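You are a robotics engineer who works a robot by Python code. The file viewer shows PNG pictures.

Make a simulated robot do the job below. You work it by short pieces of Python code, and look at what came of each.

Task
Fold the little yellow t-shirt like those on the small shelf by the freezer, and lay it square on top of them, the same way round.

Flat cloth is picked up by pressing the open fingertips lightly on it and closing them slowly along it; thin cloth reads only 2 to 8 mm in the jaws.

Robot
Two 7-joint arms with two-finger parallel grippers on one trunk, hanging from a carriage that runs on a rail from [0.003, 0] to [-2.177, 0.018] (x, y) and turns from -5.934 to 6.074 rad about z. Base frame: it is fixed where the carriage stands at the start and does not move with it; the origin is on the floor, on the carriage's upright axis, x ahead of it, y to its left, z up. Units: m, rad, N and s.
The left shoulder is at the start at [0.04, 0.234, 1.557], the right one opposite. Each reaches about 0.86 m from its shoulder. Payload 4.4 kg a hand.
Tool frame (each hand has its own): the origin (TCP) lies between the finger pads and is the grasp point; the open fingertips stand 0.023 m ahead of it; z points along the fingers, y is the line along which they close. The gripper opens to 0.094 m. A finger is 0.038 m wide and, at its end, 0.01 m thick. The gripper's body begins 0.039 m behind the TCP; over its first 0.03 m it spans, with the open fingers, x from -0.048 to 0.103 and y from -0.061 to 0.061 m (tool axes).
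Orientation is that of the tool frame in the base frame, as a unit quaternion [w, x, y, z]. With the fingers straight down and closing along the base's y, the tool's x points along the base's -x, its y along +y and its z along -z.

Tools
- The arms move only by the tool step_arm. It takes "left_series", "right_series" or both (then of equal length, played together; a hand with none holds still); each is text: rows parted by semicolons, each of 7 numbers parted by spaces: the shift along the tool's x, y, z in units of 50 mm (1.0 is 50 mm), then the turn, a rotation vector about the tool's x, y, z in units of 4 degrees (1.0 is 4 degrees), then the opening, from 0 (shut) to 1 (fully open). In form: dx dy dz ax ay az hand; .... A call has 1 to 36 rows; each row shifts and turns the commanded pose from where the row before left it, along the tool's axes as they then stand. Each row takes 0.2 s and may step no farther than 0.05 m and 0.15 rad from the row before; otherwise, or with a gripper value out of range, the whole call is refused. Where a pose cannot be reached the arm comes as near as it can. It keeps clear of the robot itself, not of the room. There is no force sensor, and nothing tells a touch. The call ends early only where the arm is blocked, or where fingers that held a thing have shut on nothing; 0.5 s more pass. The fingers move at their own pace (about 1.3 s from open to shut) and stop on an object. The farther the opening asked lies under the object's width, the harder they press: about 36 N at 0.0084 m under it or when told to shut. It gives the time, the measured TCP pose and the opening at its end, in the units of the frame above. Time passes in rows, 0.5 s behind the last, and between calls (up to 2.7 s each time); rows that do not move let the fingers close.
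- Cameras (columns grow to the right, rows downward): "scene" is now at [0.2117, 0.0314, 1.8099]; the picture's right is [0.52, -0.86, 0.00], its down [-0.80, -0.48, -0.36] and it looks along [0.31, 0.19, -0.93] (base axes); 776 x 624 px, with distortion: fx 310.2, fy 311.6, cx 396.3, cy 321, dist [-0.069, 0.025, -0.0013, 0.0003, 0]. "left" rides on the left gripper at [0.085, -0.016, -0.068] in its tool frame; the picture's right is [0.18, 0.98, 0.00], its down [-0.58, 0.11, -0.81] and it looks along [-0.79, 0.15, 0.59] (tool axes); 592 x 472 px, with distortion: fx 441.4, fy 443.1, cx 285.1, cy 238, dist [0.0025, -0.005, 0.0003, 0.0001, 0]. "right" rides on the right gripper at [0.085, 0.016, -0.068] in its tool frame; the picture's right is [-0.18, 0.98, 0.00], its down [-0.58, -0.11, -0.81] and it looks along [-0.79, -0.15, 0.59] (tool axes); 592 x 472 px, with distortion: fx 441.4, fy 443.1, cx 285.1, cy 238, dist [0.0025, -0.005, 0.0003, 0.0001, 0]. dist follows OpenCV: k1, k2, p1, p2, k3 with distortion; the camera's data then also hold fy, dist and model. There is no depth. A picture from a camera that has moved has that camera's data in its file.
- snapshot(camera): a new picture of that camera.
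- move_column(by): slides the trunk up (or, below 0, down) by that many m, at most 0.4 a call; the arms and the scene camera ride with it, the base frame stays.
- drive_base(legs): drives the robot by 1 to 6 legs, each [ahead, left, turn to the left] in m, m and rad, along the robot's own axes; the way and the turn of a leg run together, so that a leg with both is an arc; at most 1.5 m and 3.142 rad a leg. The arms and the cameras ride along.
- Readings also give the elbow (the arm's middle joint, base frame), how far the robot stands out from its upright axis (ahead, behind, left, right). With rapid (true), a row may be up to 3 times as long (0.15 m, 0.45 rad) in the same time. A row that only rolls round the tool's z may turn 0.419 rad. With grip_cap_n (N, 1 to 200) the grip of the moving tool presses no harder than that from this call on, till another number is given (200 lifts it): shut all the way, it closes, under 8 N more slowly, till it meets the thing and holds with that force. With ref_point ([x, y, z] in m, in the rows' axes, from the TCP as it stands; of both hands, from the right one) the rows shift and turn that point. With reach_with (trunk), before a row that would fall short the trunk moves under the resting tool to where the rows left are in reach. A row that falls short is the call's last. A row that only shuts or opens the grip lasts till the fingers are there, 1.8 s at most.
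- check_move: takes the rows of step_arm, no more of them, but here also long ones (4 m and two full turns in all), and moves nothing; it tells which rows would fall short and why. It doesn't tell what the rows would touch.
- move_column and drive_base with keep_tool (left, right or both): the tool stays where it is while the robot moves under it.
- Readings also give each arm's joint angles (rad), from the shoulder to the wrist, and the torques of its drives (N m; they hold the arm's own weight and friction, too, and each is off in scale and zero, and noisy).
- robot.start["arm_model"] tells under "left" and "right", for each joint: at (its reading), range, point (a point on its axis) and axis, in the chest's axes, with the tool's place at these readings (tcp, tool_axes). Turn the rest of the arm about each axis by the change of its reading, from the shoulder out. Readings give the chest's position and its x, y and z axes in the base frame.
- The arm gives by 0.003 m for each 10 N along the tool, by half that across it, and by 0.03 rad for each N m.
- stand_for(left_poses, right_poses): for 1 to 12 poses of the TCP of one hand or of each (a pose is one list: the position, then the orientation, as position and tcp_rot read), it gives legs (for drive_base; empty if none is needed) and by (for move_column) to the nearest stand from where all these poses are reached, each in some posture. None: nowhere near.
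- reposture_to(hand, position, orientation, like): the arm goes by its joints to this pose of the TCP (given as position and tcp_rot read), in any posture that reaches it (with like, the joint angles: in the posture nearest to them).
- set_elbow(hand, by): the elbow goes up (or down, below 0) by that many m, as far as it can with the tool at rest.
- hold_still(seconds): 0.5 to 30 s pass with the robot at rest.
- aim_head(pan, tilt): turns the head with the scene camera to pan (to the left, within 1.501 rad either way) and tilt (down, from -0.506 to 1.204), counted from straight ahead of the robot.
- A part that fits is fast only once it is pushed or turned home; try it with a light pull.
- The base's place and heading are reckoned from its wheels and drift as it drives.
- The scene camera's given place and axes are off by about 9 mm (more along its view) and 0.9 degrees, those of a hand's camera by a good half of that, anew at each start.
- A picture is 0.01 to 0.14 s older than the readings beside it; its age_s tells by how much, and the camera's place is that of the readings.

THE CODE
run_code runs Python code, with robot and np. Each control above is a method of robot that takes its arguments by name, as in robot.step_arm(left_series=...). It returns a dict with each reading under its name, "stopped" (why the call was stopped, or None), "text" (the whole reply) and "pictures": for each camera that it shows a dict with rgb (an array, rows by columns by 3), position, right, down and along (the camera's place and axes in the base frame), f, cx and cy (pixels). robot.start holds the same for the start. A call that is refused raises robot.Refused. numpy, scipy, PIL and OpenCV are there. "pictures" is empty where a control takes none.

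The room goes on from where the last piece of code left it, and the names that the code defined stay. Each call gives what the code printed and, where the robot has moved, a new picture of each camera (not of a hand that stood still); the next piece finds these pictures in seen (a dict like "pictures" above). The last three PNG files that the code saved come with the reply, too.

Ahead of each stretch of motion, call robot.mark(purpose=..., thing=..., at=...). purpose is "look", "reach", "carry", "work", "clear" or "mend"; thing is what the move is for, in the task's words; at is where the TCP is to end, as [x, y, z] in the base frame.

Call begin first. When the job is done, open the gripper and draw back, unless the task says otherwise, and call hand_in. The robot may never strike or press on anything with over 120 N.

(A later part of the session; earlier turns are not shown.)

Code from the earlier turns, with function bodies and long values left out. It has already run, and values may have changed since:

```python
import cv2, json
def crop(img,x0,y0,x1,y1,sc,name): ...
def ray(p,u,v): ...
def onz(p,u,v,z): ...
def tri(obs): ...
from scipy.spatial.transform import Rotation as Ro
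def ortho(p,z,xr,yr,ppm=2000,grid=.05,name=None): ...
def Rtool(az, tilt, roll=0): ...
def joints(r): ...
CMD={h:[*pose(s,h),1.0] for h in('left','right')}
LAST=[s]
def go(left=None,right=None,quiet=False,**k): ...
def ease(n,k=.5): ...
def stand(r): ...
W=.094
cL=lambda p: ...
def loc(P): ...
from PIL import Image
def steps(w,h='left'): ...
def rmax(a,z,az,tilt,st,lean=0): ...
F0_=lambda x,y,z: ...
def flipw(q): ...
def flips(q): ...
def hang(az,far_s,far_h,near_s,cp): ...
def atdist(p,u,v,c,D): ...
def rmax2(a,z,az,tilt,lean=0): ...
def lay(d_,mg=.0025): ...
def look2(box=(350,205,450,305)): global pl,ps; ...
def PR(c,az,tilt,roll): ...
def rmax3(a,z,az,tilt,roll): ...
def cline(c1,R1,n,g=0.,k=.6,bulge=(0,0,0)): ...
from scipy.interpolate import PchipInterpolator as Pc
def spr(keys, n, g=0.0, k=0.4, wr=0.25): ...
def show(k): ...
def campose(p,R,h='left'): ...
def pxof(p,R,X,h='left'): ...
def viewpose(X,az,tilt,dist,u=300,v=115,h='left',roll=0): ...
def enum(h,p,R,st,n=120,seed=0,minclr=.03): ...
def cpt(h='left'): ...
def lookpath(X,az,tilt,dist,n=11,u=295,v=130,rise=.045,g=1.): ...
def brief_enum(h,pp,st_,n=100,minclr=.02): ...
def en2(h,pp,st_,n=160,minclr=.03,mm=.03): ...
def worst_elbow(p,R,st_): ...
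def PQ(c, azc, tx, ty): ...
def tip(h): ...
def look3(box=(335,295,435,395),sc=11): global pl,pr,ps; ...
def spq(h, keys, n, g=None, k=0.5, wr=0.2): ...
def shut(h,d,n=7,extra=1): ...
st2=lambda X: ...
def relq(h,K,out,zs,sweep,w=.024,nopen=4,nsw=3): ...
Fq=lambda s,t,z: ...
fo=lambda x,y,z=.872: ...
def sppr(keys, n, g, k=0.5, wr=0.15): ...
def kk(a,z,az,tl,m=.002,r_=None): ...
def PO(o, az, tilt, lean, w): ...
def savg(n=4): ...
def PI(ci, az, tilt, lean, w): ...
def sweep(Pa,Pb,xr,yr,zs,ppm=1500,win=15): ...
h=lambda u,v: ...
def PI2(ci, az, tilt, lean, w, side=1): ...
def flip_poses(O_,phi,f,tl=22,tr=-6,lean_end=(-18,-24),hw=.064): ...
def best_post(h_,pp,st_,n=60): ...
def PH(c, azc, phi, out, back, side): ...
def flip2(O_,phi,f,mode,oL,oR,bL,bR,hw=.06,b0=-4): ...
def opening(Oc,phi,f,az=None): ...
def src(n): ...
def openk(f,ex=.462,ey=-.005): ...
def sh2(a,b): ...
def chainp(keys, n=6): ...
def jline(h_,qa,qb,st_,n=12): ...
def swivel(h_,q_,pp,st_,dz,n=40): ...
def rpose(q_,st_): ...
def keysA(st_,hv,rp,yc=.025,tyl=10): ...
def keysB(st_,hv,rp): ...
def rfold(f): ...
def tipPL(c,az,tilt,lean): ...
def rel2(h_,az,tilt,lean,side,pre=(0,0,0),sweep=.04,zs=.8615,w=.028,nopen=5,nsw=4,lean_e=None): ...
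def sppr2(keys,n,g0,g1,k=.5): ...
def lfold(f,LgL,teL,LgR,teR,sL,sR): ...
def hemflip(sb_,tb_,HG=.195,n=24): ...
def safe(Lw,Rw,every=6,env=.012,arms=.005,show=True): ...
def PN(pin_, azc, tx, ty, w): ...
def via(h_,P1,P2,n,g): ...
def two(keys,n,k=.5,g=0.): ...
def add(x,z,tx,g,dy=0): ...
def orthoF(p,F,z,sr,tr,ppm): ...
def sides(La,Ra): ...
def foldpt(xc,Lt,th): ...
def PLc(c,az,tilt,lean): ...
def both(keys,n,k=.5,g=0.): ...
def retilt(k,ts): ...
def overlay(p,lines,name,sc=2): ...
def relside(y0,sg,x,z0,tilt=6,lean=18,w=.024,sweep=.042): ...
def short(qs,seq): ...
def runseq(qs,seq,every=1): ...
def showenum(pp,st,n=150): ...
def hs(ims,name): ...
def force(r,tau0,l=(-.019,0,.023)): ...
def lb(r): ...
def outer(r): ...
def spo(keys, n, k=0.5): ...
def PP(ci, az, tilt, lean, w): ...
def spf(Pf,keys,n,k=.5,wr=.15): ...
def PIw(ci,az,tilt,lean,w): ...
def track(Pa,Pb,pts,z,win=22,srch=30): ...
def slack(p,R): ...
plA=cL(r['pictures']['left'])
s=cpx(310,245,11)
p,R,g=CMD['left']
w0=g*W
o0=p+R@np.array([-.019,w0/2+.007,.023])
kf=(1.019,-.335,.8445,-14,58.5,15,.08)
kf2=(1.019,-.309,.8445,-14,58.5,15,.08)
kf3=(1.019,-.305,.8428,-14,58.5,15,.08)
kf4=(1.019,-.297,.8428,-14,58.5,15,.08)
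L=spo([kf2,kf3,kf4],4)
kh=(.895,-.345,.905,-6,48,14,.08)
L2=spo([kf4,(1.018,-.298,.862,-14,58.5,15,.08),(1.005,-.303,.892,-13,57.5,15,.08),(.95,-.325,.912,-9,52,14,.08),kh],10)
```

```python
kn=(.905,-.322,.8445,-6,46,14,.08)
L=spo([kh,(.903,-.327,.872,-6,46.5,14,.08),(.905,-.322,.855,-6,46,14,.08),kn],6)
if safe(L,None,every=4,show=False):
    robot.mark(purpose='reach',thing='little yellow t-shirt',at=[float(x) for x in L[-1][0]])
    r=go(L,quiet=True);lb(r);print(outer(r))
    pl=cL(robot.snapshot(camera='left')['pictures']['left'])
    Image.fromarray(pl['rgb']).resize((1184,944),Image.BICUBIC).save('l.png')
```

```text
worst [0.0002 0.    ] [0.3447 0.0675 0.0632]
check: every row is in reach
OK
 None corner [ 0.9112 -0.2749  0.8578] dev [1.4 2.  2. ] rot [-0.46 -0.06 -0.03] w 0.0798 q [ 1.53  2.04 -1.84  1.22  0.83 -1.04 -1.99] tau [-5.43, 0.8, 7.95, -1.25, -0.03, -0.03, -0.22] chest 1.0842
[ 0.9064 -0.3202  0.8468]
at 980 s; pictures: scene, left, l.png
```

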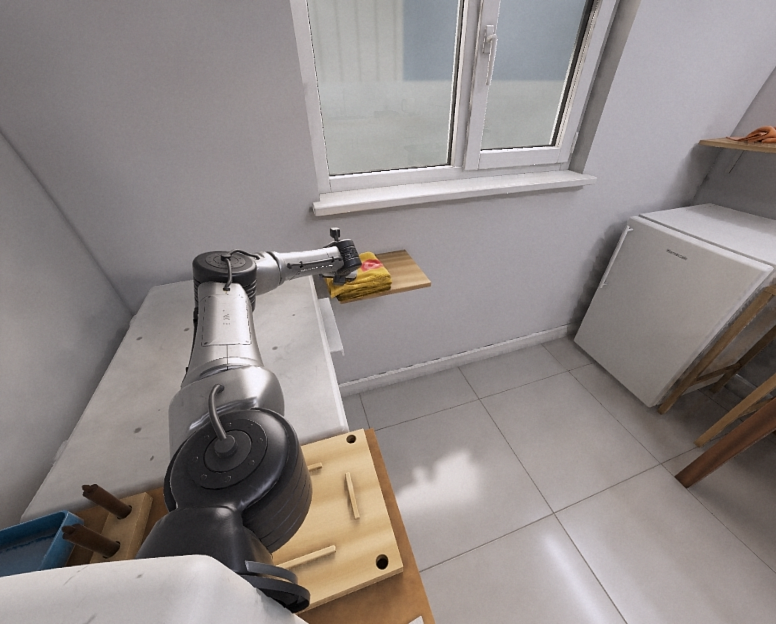

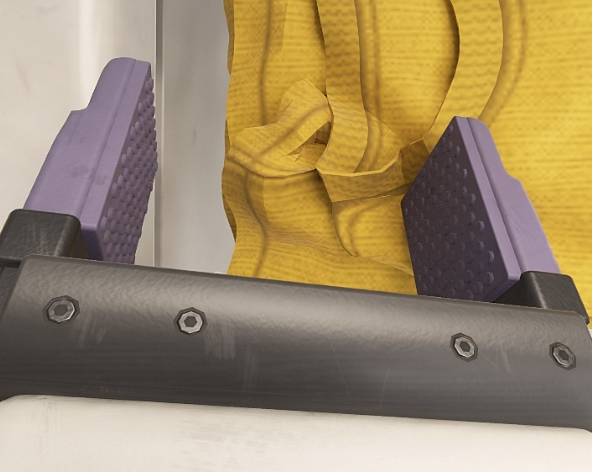

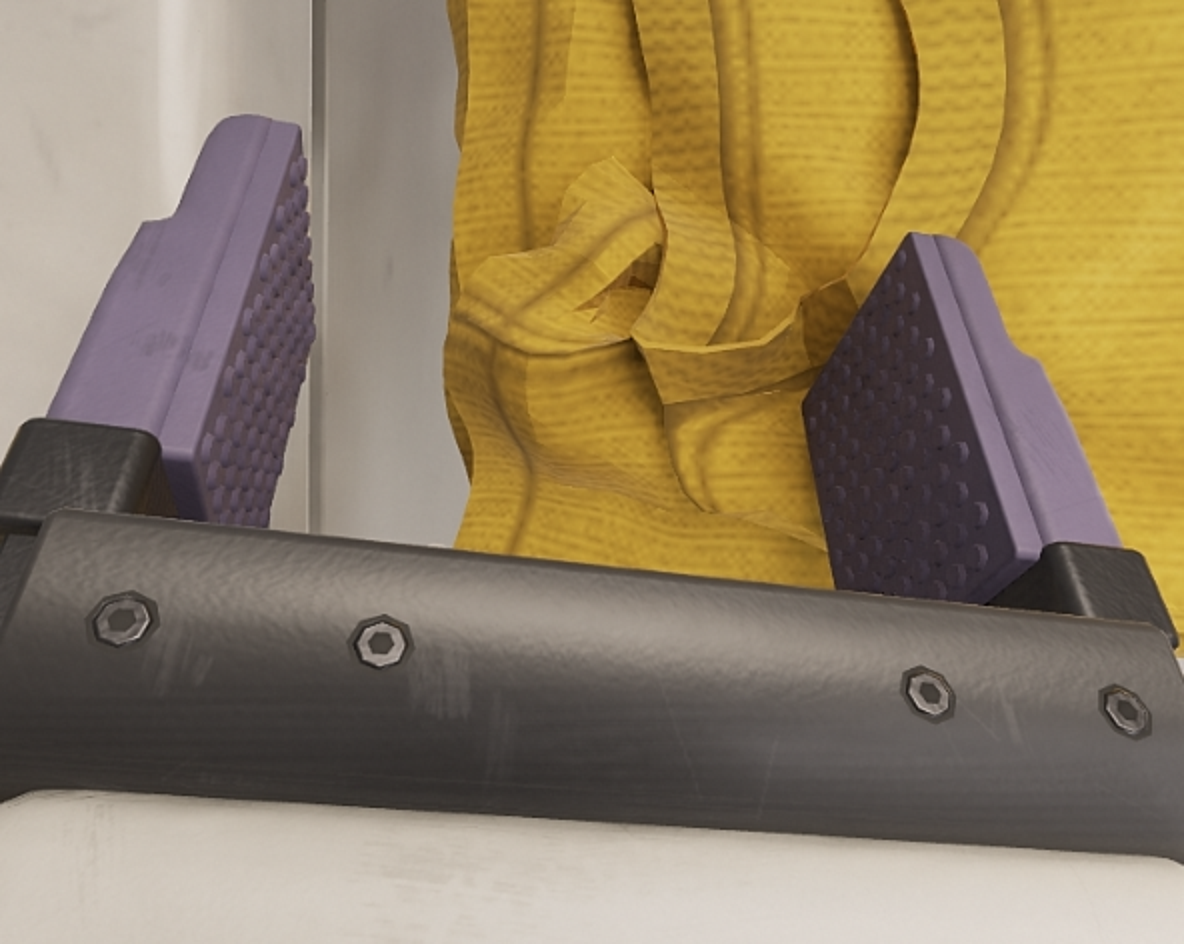

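```python
kn2=(.904,-.305,.8440,-6,46,14,.08)
L=spo([kn,kn2],5)
if safe(L,None,every=4,show=False):
    robot.mark(purpose='work',thing='little yellow t-shirt',at=[float(x) for x in L[-1][0]])
    r=go(L,quiet=True);lb(r);print(outer(r))
    pl=cL(robot.snapshot(camera='left')['pictures']['left'])
    Image.fromarray(pl['rgb']).resize((1184,944),Image.BICUBIC).save('l.png')
    ortho(pl,.85,(.82,1.0),(-.42,-.2),4000,.02,'o.png')
```

```text
worst [0. 0.] [0.3447 0.0604 0.0641]
check: every row is in reach
OK
 None corner [ 0.91   -0.2606  0.8568] dev [ 1.2 -0.5  1.6] rot [-0.98 -0.14 -0.02] w 0.0804 q [ 1.53  2.08 -1.84  1.25  0.82 -1.03 -1.99] tau [-8.79, 2.2, 7.44, -1.58, -0.16, -0.84, -0.33] chest 1.0836
[ 0.9053 -0.3063  0.8462]
at 981 s; pictures: scene, left, l.png, o.png
```

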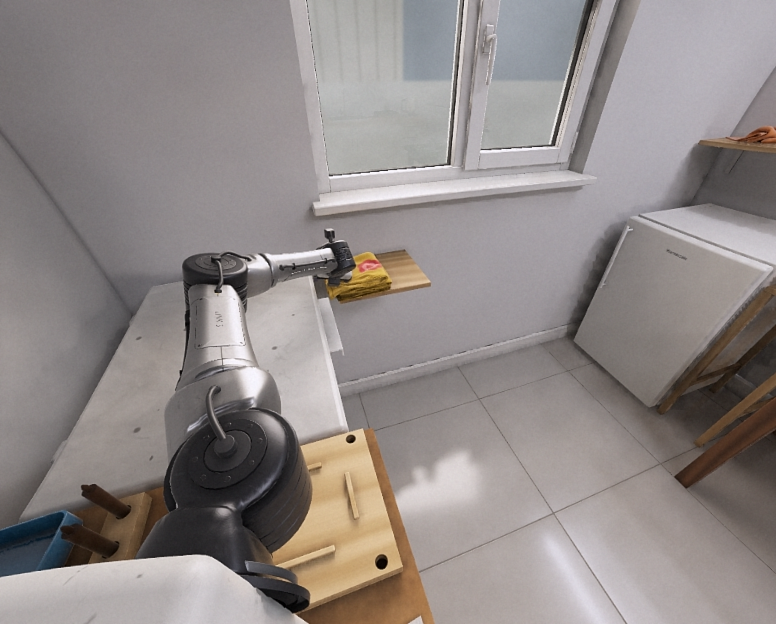

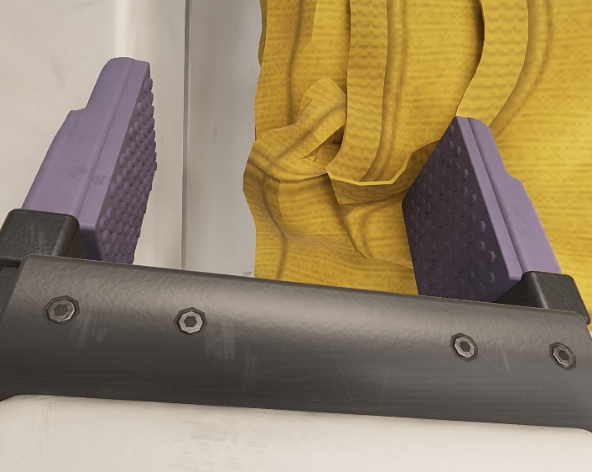

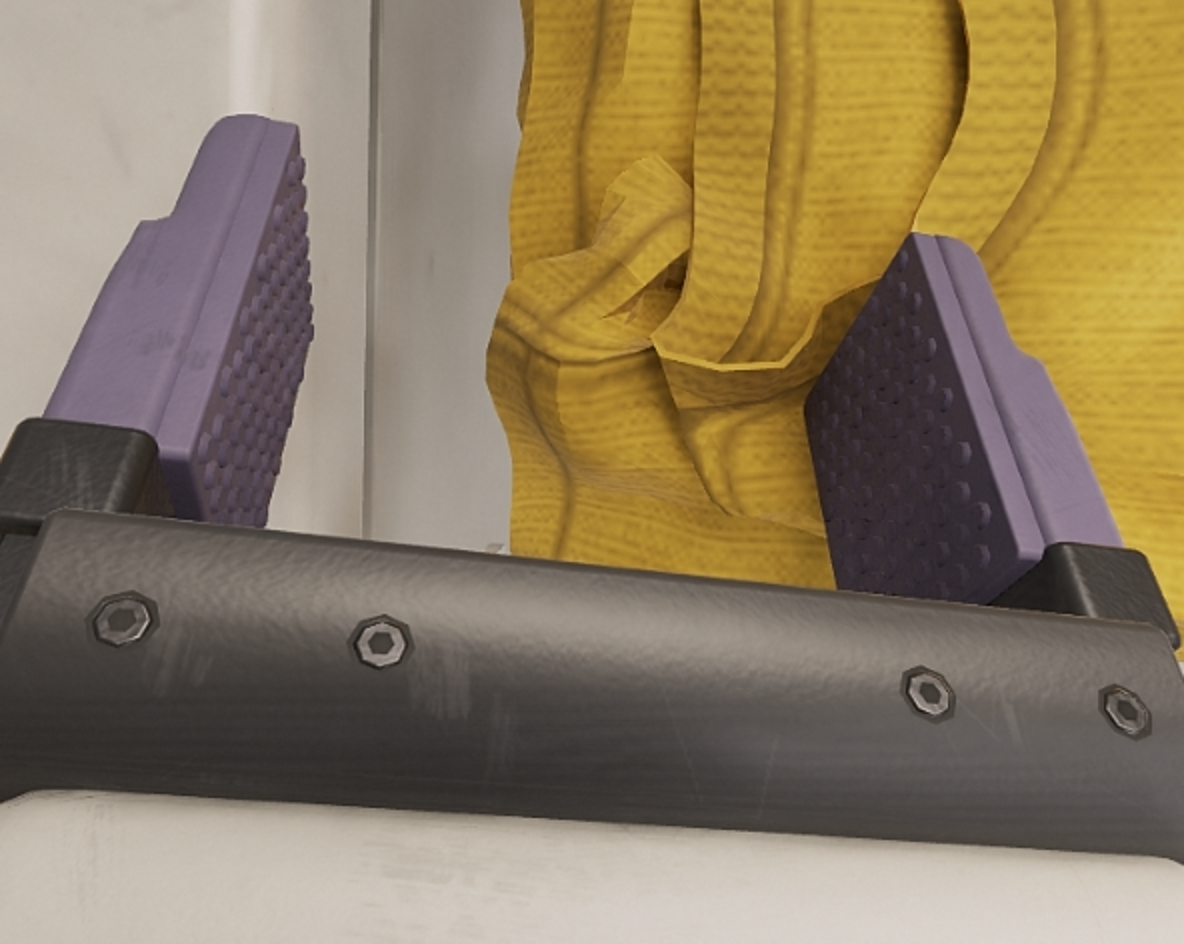

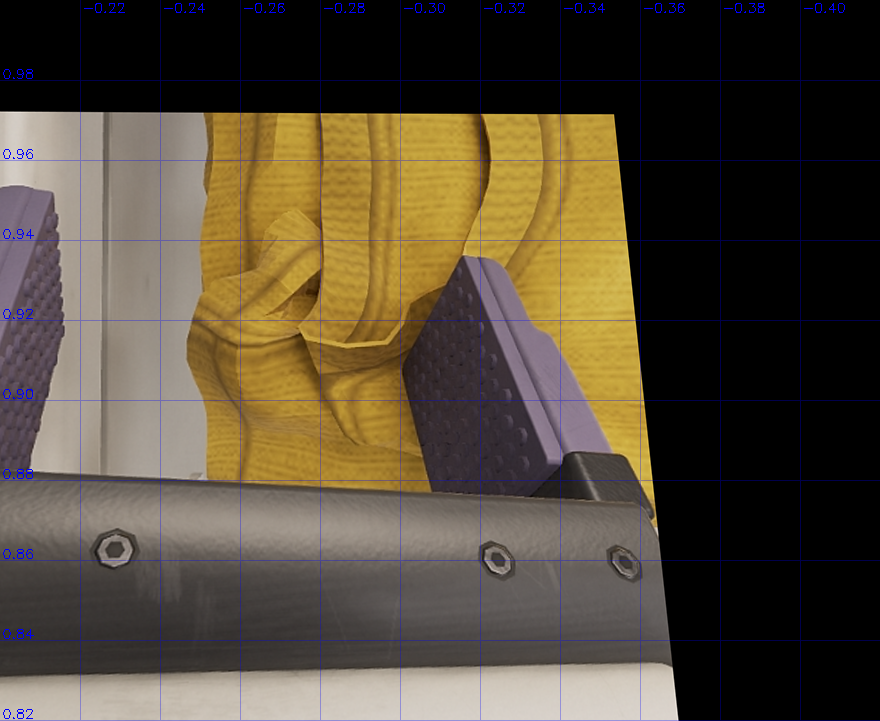

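```python
def PV(c,az,tilt,roll):
    R=Rtool(az,tilt,180+roll);return np.array(c,float)-R[:,2]*.023,R
st=stand(LAST[0])
for ro in (90,-90):
    p,R=PV((.89,-.38,.82),0,90,ro);print(ro,R.round(2).tolist(),slack(p,R))
def spv(keys,n,k=.5,wr=.15):
    K=np.array(keys,float);Rs=[PV(v[:3],*v[3:6])[1] for v in K]
    d=[max(np.linalg.norm(K[i+1,:3]-K[i,:3]),wr*Ro.from_matrix(Rs[i].T@Rs[i+1]).magnitude(),1e-4) for i in range(len(K)-1)]
    s_=np.r_[0,np.cumsum(d)];s_/=s_[-1];F=Pc(s_,K);return [(*PV(F(f)[:3],*F(f)[3:6]),float(np.clip(F(f)[6]/W,0,1))) for f in ease(n,k)]
def toV(p,R):
    z=R[:,2];az=np.degrees(np.arctan2(z[1],z[0]));t=np.degrees(np.arccos(-z[2]));R0=Rtool(az,t,180);ro=np.degrees(Ro.from_matrix(R0.T@R).as_rotvec()[2]);return (*(p+.023*z),az,t,ro)
v0=toV(*CMD['left'][:2]);print(np.round(v0,3))
for ro in (90,-90):
    print('roll',ro)
    keys=[(*v0,.08),(v0[0]-.005,v0[1]-.005,v0[2]+.04,*v0[3:],.08),(.85,-.36,.92,0,65,ro*.4,.09),(.83,-.39,.85,0,85,ro*.9,.094),(.84,-.39,.83,0,90,ro,.094),(.89,-.39,.83,0,90,ro,.094),(.89,-.49,.82,0,90,ro,.05),(.87,-.46,.856,3,85,ro,.094),(.95,-.457,.856,3,85,ro,.094)]
    L=spv(keys,40,k=0)
    seq=[(str(i),st,x[:2],None) for i,x in enumerate(L)]
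    runseq(joints(LAST[0]),seq,every=3)
```

```text
90 [[0.0, -0.0, 1.0], [-1.0, -0.0, 0.0], [0.0, -1.0, -0.0]] 0.0827
-90 [[-0.0, 0.0, 1.0], [1.0, 0.0, 0.0], [-0.0, 1.0, -0.0]] 0.0827
[ 0.922 -0.264  0.869  7.15  47.622 19.117]
roll 90
0      e0.000 lid 0.079 Renv 0.064 [ 0.59 -0.03  1.09] [ 1.51  2.09 -1.78  1.27  0.83 -1.07 -2.03]
3      e0.000 lid 0.105 Renv 0.064 [ 0.59 -0.03  1.09] [ 1.48  2.09 -1.7   1.32  0.81 -1.14 -2.04]
6      e0.000 table 0.122 Renv 0.064 [ 0.59 -0.04  1.1 ] [ 1.42  2.07 -1.7   1.47  0.66 -1.18 -1.98]
9      e0.000 table 0.122 Renv 0.064 [ 0.59 -0.06  1.11] [ 1.36  2.01 -1.72  1.56  0.48 -1.24 -1.95]
12     e0.000 table 0.122 Renv 0.064 [ 0.59 -0.09  1.11] [ 1.28  1.95 -1.75  1.58  0.36 -1.29 -2.  ]
15     e0.000 table 0.122 Renv 0.064 [ 0.59 -0.12  1.11] [ 1.18  1.86 -1.82  1.54  0.27 -1.35 -2.09]
18     e0.000 lid 0.100 Renv 0.064 [ 0.59 -0.16  1.09] [ 1.09  1.75 -1.89  1.47  0.2  -1.42 -2.2 ]
21     e0.000 lid 0.086 Renv 0.064 [ 0.58 -0.19  1.07] [ 1.02  1.64 -1.97  1.3   0.18 -1.39 -2.24]
24     e0.000 lid 0.089 Renv 0.064 [ 0.58 -0.2   1.06] [ 1.01  1.6  -2.    1.14  0.22 -1.26 -2.23]
27     e0.000 table 0.100 Renv 0.064 [ 0.56 -0.24  1.04] [ 1.02  1.46 -1.98  0.94  0.27 -1.2  -2.3 ]
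30     e0.000 table 0.079 Renv 0.064 [ 0.53 -0.28  1.01] [ 1.    1.32 -1.97  0.7   0.35 -1.11 -2.37]
33     e0.000 table 0.110 Renv 0.064 [ 0.57 -0.23  1.06] [ 1.16  1.52 -1.92  1.05  0.3  -1.27 -2.49]
36     e0.000 table 0.110 Renv 0.064 [ 0.57 -0.23  1.05] [ 1.15  1.52 -1.93  0.99  0.32 -1.22 -2.49]
39     e0.000 table 0.082 Renv 0.064 [ 0.54 -0.28  1.01] [ 1.    1.34 -1.98  0.49  0.52 -0.88 -2.54]
roll -90
0      e0.000 lid 0.079 Renv 0.064 [ 0.59 -0.03  1.09] [ 1.51  2.09 -1.78  1.27  0.83 -1.08 -2.03]
3      e0.000 lid 0.104 Renv 0.064 [ 0.59 -0.03  1.09] [ 1.49  2.09 -1.7   1.32  0.81 -1.14 -2.  ]
6      e0.000 lid 0.108 Renv 0.064 [ 0.59 -0.03  1.08] [ 1.56  2.08 -1.73  1.44  0.65 -1.21 -1.62]
9      e0.000 table 0.112 Renv 0.064 [ 0.59 -0.04  1.06] [ 1.67  2.06 -1.81  1.54  0.44 -1.29 -1.13]
12     e0.000 table 0.106 Renv 0.064 [ 0.59 -0.06  1.04] [ 1.78  2.04 -1.92  1.58  0.27 -1.35 -0.73]
15     e0.000 lid 0.098 Renv 0.064 [ 0.59 -0.07  1.03] [ 1.88  2.   -2.11  1.56  0.1  -1.39 -0.32]
18     e0.000 lid 0.068 Renv 0.064 [ 0.59 -0.09  1.01] [ 2.    1.95 -2.35  1.5  -0.05 -1.42  0.12]
21     e0.000 lid 0.066 Renv 0.064 [ 0.59 -0.16  1.05] [ 1.78  1.74 -2.55  1.35  0.04 -1.45  0.76]
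24     e0.000 lid 0.066 Renv 0.064 [ 0.58 -0.19  1.06] [ 1.62  1.63 -2.55  1.14  0.17 -1.27  0.87]
27     e0.000 table 0.109 Renv 0.064 [ 0.56 -0.25  1.05] [ 1.47  1.46 -2.55  0.99  0.34 -1.2   0.92]
30     e0.000 table 0.086 Renv 0.064 [ 0.53 -0.3   1.02] [ 1.28  1.26 -2.53  0.71  0.57 -1.07  0.89]
33     e0.000 table 0.113 Renv 0.064 [ 0.56 -0.25  1.06] [ 1.65  1.48 -2.53  1.02  0.38 -1.24  0.72]
36     e0.000 table 0.113 Renv 0.064 [ 0.56 -0.24  1.06] [ 1.68  1.5  -2.53  1.    0.38 -1.21  0.69]
39     e0.000 table 0.086 Renv 0.064 [ 0.53 -0.29  1.02] [ 1.23  1.29 -2.53  0.49  0.79 -0.83  0.7 ]
at 981 s; pictures: none, as the robot has not moved
```

```python
pv,Rv=viewpose([.958,-.352,.85],-2,62,.30,u=285,v=125,roll=15)
vv=toV(pv,Rv);print(np.round(vv,3))
v0=toV(*CMD['left'][:2])
keys=[(*v0,.08),(v0[0]-.001,v0[1]-.001,v0[2]+.022,*v0[3:],.08),(v0[0]-.008,v0[1]-.012,v0[2]+.06,5,51,18,.086),(*vv,.094)]
L=spv(keys,9)
if safe(L,None,every=4,show=False):
    robot.mark(purpose='clear',thing='little yellow t-shirt',at=[float(x) for x in L[-1][0]])
    r=go(L,quiet=True);lb(r)
    plB=cL(robot.snapshot(camera='left')['pictures']['left'])
    Image.fromarray(plB['rgb']).resize((1184,944),Image.BICUBIC).save('l.png')
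    SB=savg(6)
    crop(SB['rgb'],310,245,410,315,11,'c.png')
    ortho(plB,.855,(.82,1.12),(-.52,-.2),3000,.02,'o.png')
```

```text
[ 0.882 -0.357  1.008 -2.    62.    15.   ]
worst [0.0002 0.    ] [0.3447 0.0728 0.0637]
check: every row is in reach
OK
 None corner [ 0.8739 -0.3495  0.9904] dev [ 0.5  2.2 -1. ] rot [-0.12  0.08  0.16] w 0.0932 q [ 1.42  2.05 -1.49  1.47  0.58 -1.24 -1.95] tau [-3.94, 2.43, 13.08, -1.13, -0.58, 0.07, -0.05] chest 1.0833
at 983 s; pictures: scene, left, l.png, c.png, o.png
```

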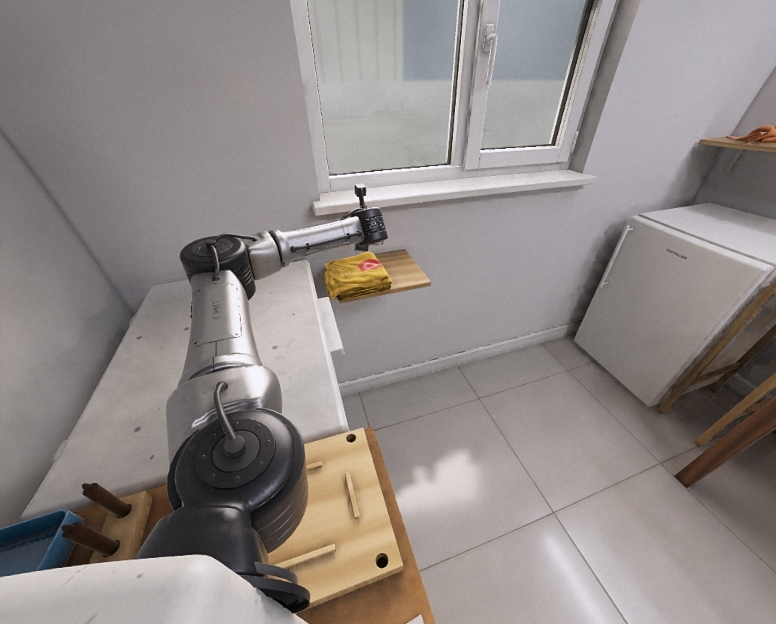

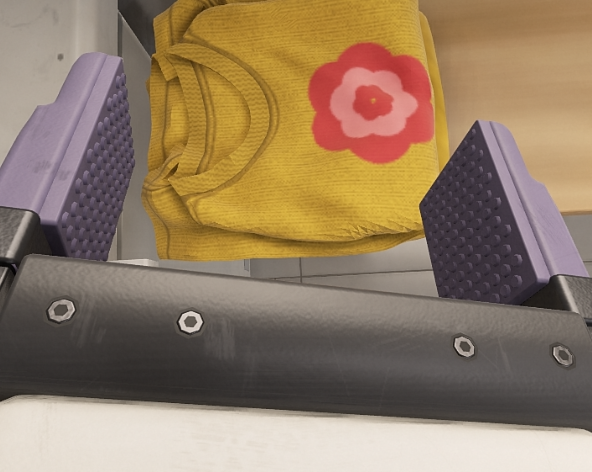

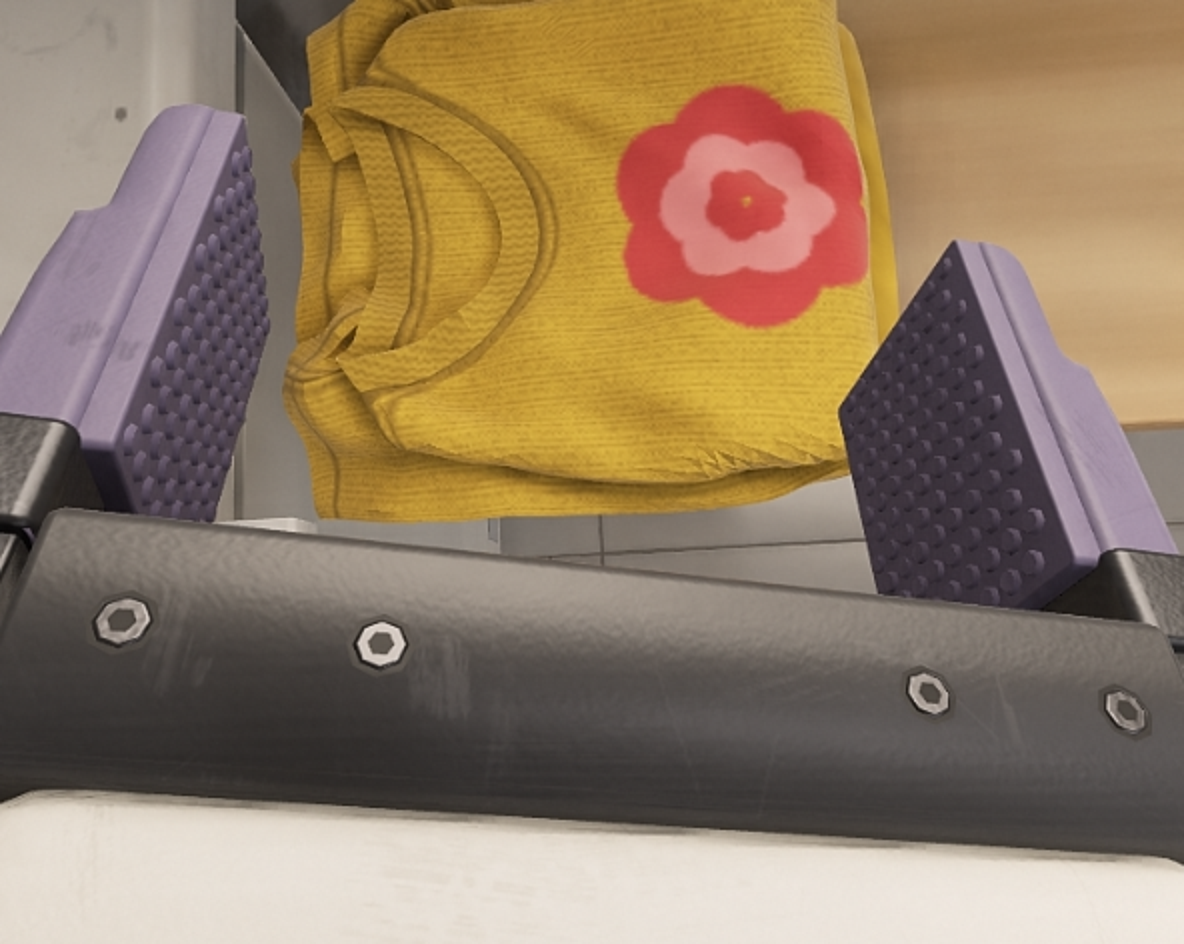

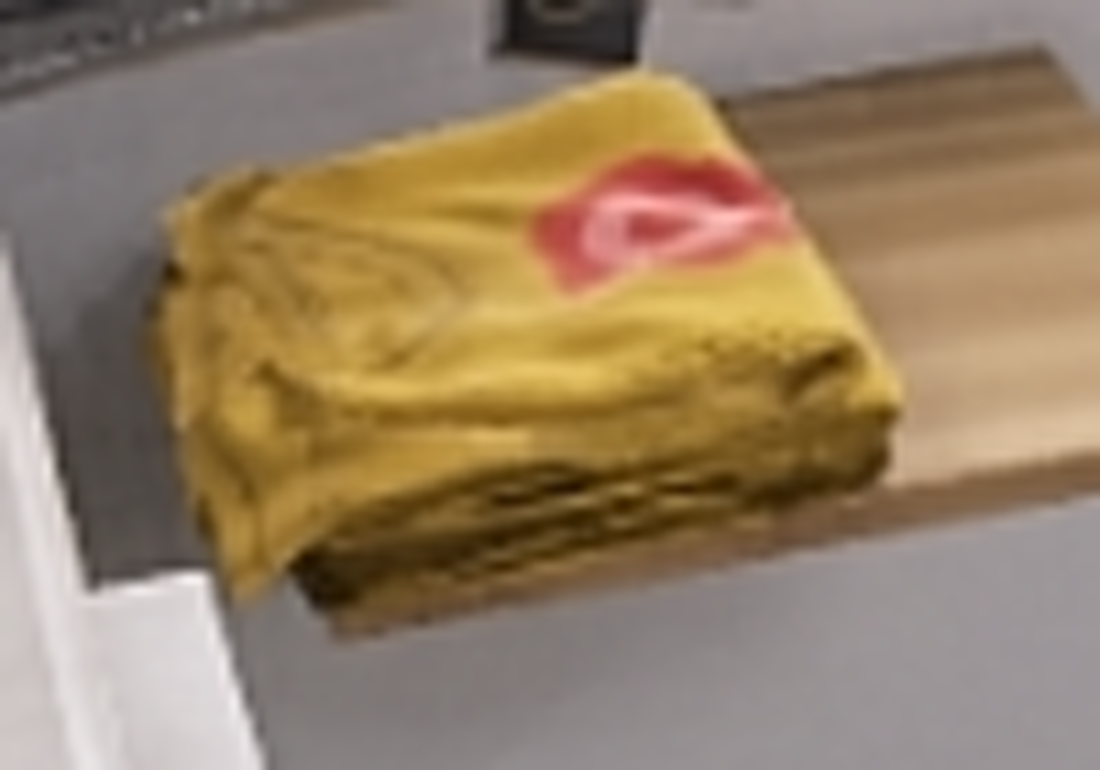

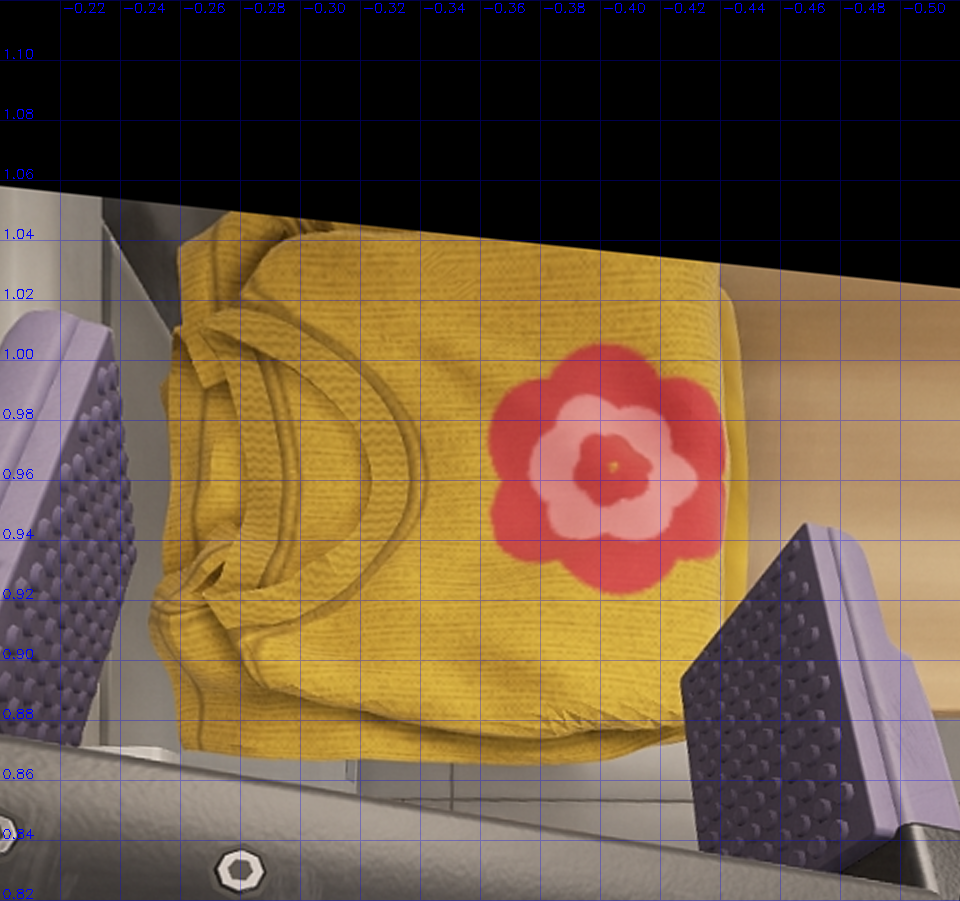

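```python
for k,(a,b) in {'hem corner':((320,519),(238,600)),'flower':((746,201),(648,228)),'near neck':((337,358),(262,368))}.items():
    X,e=tri([(plB,*h(*a)),(SB,*s(*b))]);print(k,X.round(4),np.round(e,4))
X,e=tri([(plB,*h(746,201)),(plA,*h(817,273))]);print('dummy',X)
# shelf edge from the hand camera
for pl_,uv_ in ((plA,[(900,495),(1000,500),(1128,506)]),(plB,[(1125,428),(1180,426)])):
    for u_ in uv_: print([onz(pl_,*h(*u_),z).round(4).tolist() for z in (.793,.775)])
im=SB['rgb'][245:315,310:410].astype(float)
im=cv2.resize(im,None,fx=11,fy=11,interpolation=cv2.INTER_LANCZOS4)
bl=cv2.GaussianBlur(im,(0,0),12);im=np.clip(im+1.0*(im-bl),0,255)
im=np.clip(255*(im/255)**.65,0,255).astype(np.uint8);Image.fromarray(im).save('c.png')
```

```text
hem corner [ 0.8735 -0.2507  0.817 ] [0.0027 0.0027]
flower [ 0.9634 -0.4024  0.858 ] [0.0014 0.0014]
near neck [ 0.9192 -0.2725  0.8622] [0.0023 0.0023]
dummy [ 0.9316 -0.3923  0.9287]
[[0.8919, -0.4917, 0.793], [0.8938, -0.5018, 0.775]]
[[0.8921, -0.5374, 0.793], [0.8941, -0.55, 0.775]]
[[0.8926, -0.5986, 0.793], [0.8946, -0.6144, 0.775]]
[[0.8918, -0.5465, 0.793], [0.8947, -0.5565, 0.775]]
[[0.8912, -0.5662, 0.793], [0.894, -0.5773, 0.775]]
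at 983 s; pictures: c.png
```

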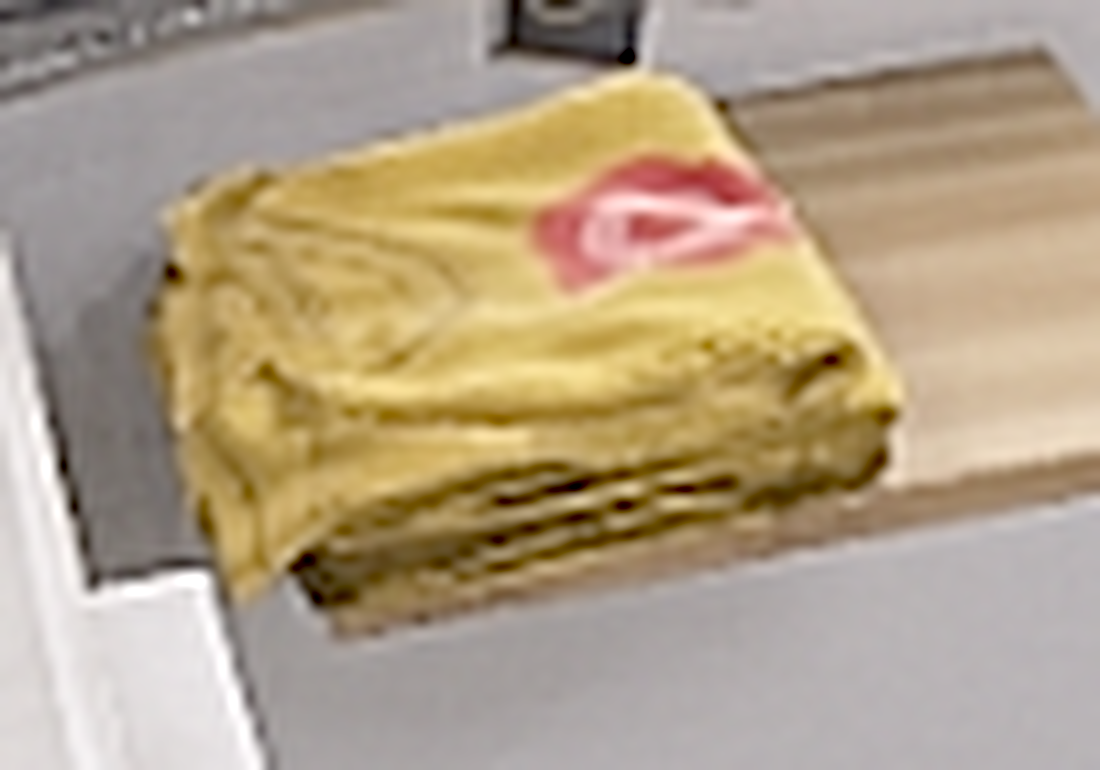

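```python
v0=toV(*CMD['left'][:2])
kp=(.842,-.375,.829,0,90,90,.094)
keys=[(*v0,.094),(.848,-.368,.94,-1,75,52,.094),(.834,-.374,.865,0,86,83,.094),kp]
L=spv(keys,15)
print(steps(L,'left'))
if safe(L,None,every=3,show=True):
    robot.mark(purpose='mend',thing='pile of folded shirts on the shelf',at=[float(x) for x in L[-1][0]])
    r=go(L,quiet=True);lb(r)
    plC=cL(robot.snapshot(camera='left')['pictures']['left'])
    Image.fromarray(np.rot90(plC['rgb'],-1)).resize((944,1184),Image.BICUBIC).save('l.png')
    SC=savg(6)
    crop(SC['rgb'],310,245,410,335,11,'c.png')
```

```text
(np.float64(0.0179), 0.139)
0       err 0.000 0.000 arms 0.345 L table 0.121 R table 0.063 elb [ 0.59 -0.05  1.11] [-0.56 -0.17  1.03] [ 1.4  2.  -1.5  1.5  0.6 -1.2 -2. ] [ 1.3  0.9 -1.4  2.1  1.1 -1.4 -2.2]
3       err 0.000 0.000 arms 0.345 L table 0.121 R table 0.063 elb [ 0.59 -0.06  1.12] [-0.56 -0.17  1.03] [ 1.3  2.  -1.6  1.6  0.4 -1.2 -2. ] [ 1.3  0.9 -1.4  2.1  1.1 -1.4 -2.2]
6       err 0.000 0.000 arms 0.345 L table 0.121 R table 0.063 elb [ 0.59 -0.08  1.12] [-0.56 -0.17  1.03] [ 1.2  2.  -1.7  1.6  0.3 -1.3 -2.1] [ 1.3  0.9 -1.4  2.1  1.1 -1.4 -2.2]
9       err 0.000 0.000 arms 0.345 L lid 0.110 R table 0.063 elb [ 0.59 -0.12  1.12] [-0.56 -0.17  1.03] [ 1.1  1.9 -1.8  1.6  0.2 -1.4 -2.2] [ 1.3  0.9 -1.4  2.1  1.1 -1.4 -2.2]
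12      err 0.000 0.000 arms 0.345 L lid 0.089 R table 0.063 elb [ 0.59 -0.16  1.09] [-0.56 -0.17  1.03] [ 1.   1.7 -1.9  1.5  0.2 -1.4 -2.2] [ 1.3  0.9 -1.4  2.1  1.1 -1.4 -2.2]
14      err 0.000 0.000 arms 0.345 L lid 0.079 R table 0.063 elb [ 0.58 -0.18  1.08] [-0.56 -0.17  1.03] [ 1.   1.7 -1.9  1.4  0.2 -1.4 -2.2] [ 1.3  0.9 -1.4  2.1  1.1 -1.4 -2.2]
worst [0.0002 0.    ] [0.3447 0.0786 0.0634]
check: every row is in reach
OK
 None corner [ 0.843  -0.3536  0.8282] dev [ 1.1  2.3 -0.9] rot [ 0.   -0.34  0.34] w 0.0932 q [ 0.93  1.67 -1.91  1.38  0.18 -1.44 -2.2 ] tau [3.62, 10.77, 6.64, -3.63, -0.33, -0.82, 0.05] chest 1.0833
at 987 s; pictures: scene, left, l.png, c.png
```

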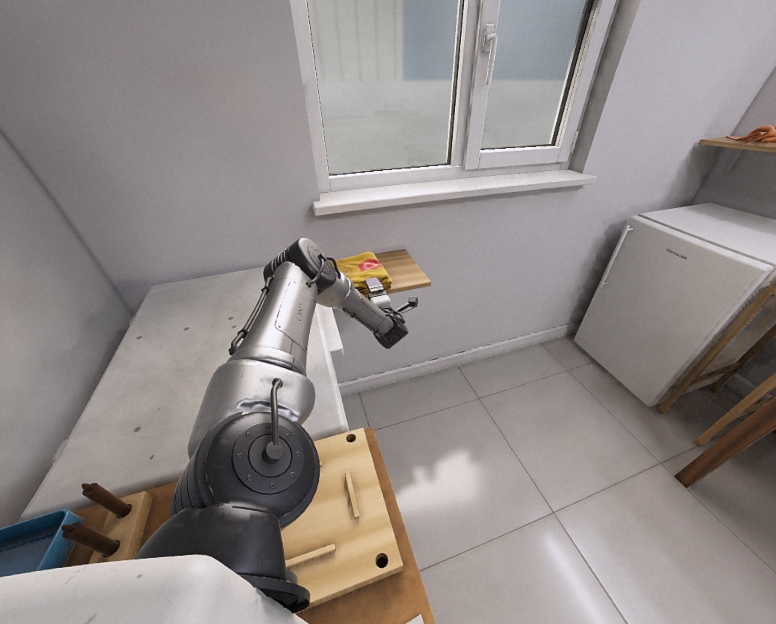

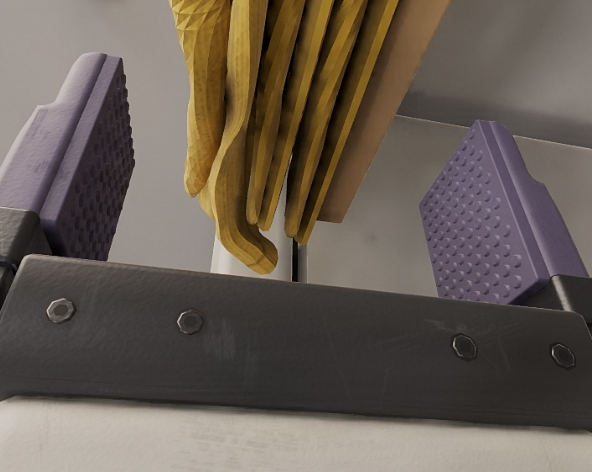

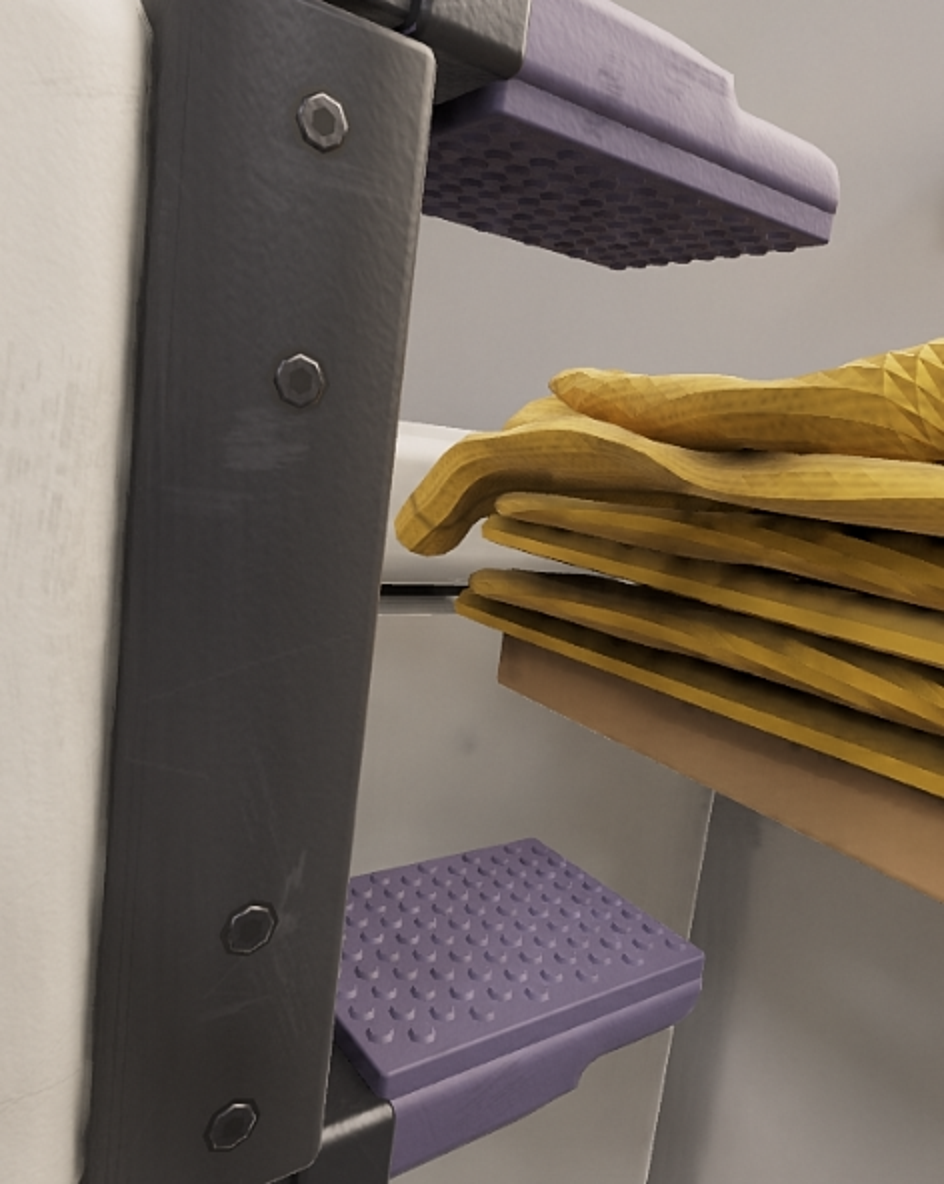

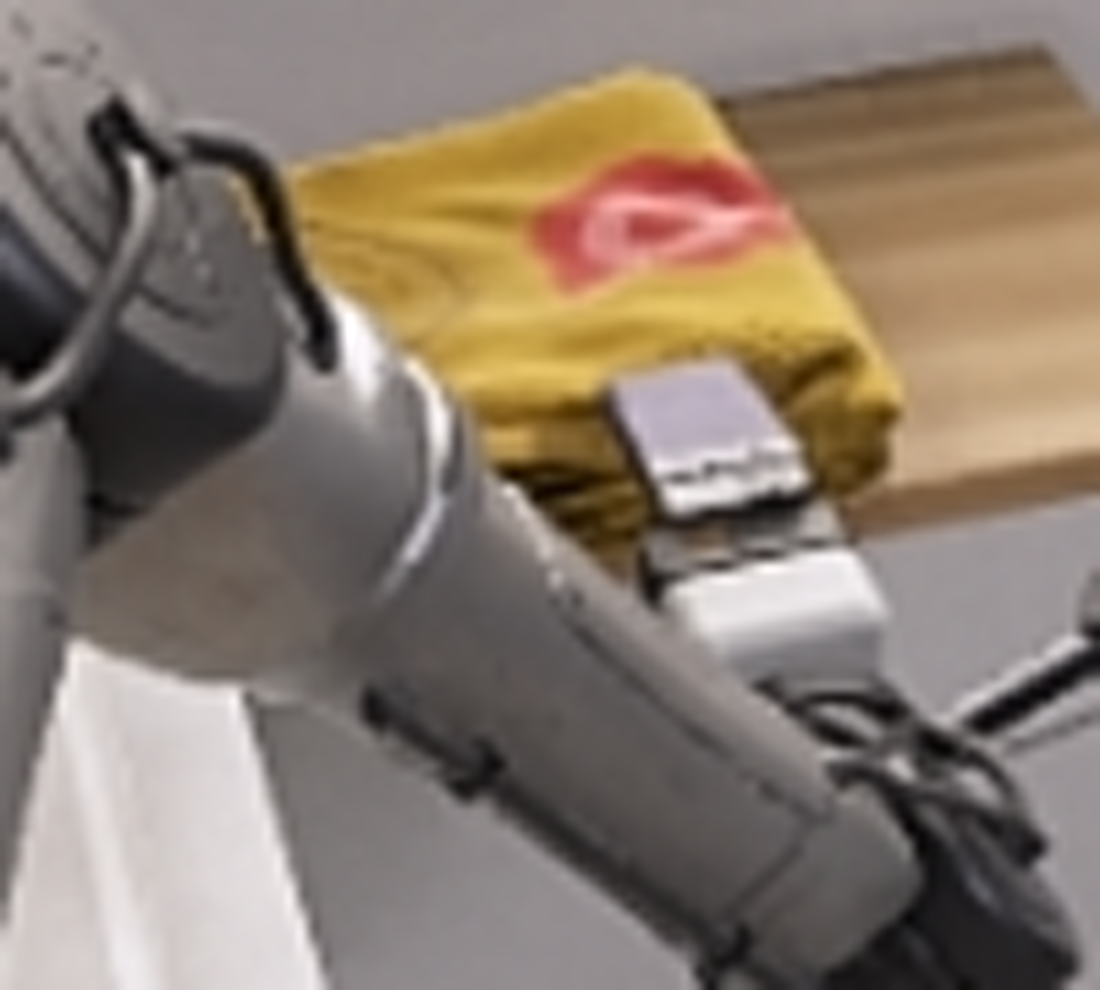

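```python
hr=lambda x,y:((y+.5)/2-.5,471-((x+.5)/2-.5))
def onx(p,u,v,x):
    o,d=ray(p,u,v);return o+d*(x-o[0])/d[0]
def ony(p,u,v,y):
    o,d=ray(p,u,v);return o+d*(y-o[1])/d[1]
print(plC['position'])
for n_,q_ in (('shelf low',[(499,680),(720,790),(943,900)]),('shelf up',[(503,633)])):
    for a in q_: print(n_,onx(plC,*hr(*a),.893).round(4))
for n_,z_,q_ in (('bottom lower edge',.793,[(457,612),(700,705),(943,795)]),('top lower edge',.8145,[(485,540),(700,598),(943,667)])):
    for a in q_: print(n_,onz(plC,*hr(*a),z_).round(4),onx(plC,*hr(*a),.878).round(4),onx(plC,*hr(*a),.885).round(4))
for n_,a in (('hem corner',(420,553)),('roll',(800,500)),('roll top',(800,455)),('top half',(800,375)),('top half',(940,342))):
    print(n_,onx(plC,*hr(*a),.868).round(4),onx(plC,*hr(*a),.88).round(4))
for a in ((700,953),(530,839),(830,243),(615,268)):
    print('tip',onx(plC,*hr(*a),.843).round(4))
Image.fromarray(np.clip(255*(np.rot90(plC['rgb'],-1)[150:470,180:472]/255)**.7,0,255).astype(np.uint8)).resize((292*4,320*4),Image.BICUBIC).save('l.png')
```

```text
[ 0.7465 -0.4605  0.8458]
shelf low [ 0.893  -0.2817  0.7847]
shelf low [ 0.893  -0.3558  0.7837]
shelf low [ 0.893  -0.4006  0.7832]
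shelf up [ 0.893  -0.2807  0.7975]
bottom lower edge [ 0.909  -0.2369  0.793 ] [ 0.878  -0.2795  0.8031] [ 0.885  -0.2699  0.8008]
bottom lower edge [ 0.9113 -0.3334  0.793 ] [ 0.878  -0.3591  0.8037] [ 0.885  -0.3537  0.8014]
bottom lower edge [ 0.9144 -0.3881  0.793 ] [ 0.878  -0.4038  0.8044] [ 0.885  -0.4008  0.8022]
top lower edge [ 0.9281 -0.2214  0.8145] [ 0.878  -0.2874  0.8231] [ 0.885  -0.2781  0.8219]
top lower edge [ 0.9279 -0.315   0.8145] [ 0.878  -0.355   0.8231] [ 0.885  -0.3494  0.8219]
top lower edge [ 0.924  -0.379   0.8145] [ 0.878  -0.4002  0.8226] [ 0.885  -0.3969  0.8214]
hem corner [ 0.868  -0.2743  0.8173] [ 0.88   -0.2559  0.8145]
roll [ 0.868  -0.3789  0.8438] [ 0.88   -0.3708  0.8436]
roll top [ 0.868  -0.3775  0.8506] [ 0.88   -0.3693  0.8511]
top half [ 0.868  -0.375   0.8628] [ 0.88   -0.3665  0.8645]
top half [ 0.868  -0.3957  0.8675] [ 0.88   -0.3893  0.8696]
tip [ 0.843  -0.3928  0.7821]
tip [ 0.843  -0.3565  0.7819]
tip [ 0.843  -0.3935  0.875 ]
tip [ 0.843  -0.3571  0.8751]
at 987 s; pictures: l.png
```

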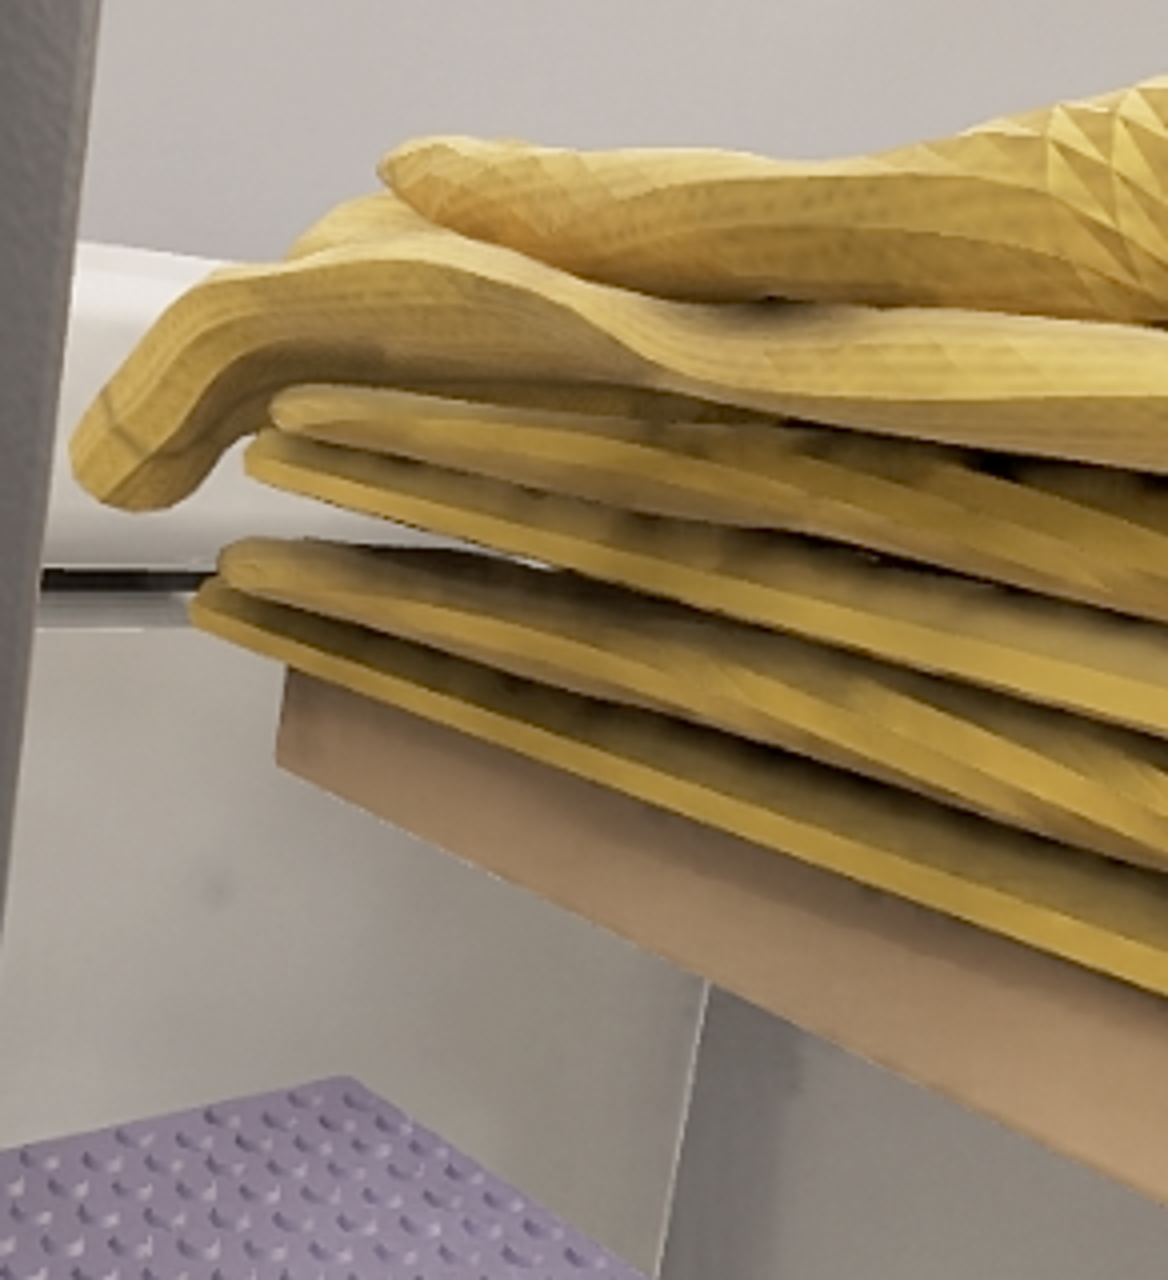

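```python
kq=(.869,-.372,.834,0,90,90,.094)
L=spv([kp,kq],4)
if safe(L,None,every=3,show=False):
    robot.mark(purpose='mend',thing='pile of folded shirts on the shelf',at=[float(x) for x in L[-1][0]])
    r=go(L,quiet=True);lb(r)
    plD=cL(robot.snapshot(camera='left')['pictures']['left'])
    Image.fromarray(np.rot90(plD['rgb'],-1)).resize((944,1184),Image.BICUBIC).save('l.png')
    Image.fromarray(np.clip(255*(np.rot90(plD['rgb'],-1)[150:470,180:472]/255)**.7,0,255).astype(np.uint8)).resize((292*4,320*4),Image.BICUBIC).save('l2.png')
```

```text
worst [0.0002 0.    ] [0.3447 0.0791 0.0634]
check: every row is in reach
OK
 None corner [ 0.8702 -0.3511  0.833 ] dev [ 1.3  1.8 -1.1] rot [ 0.   -0.34  0.34] w 0.0932 q [ 0.91  1.67 -1.91  1.29  0.19 -1.35 -2.2 ] tau [2.63, 11.27, 6.14, -5.1, -0.4, -0.88, -0.1] chest 1.0833
at 988 s; pictures: scene, left, l.png, l2.png
```

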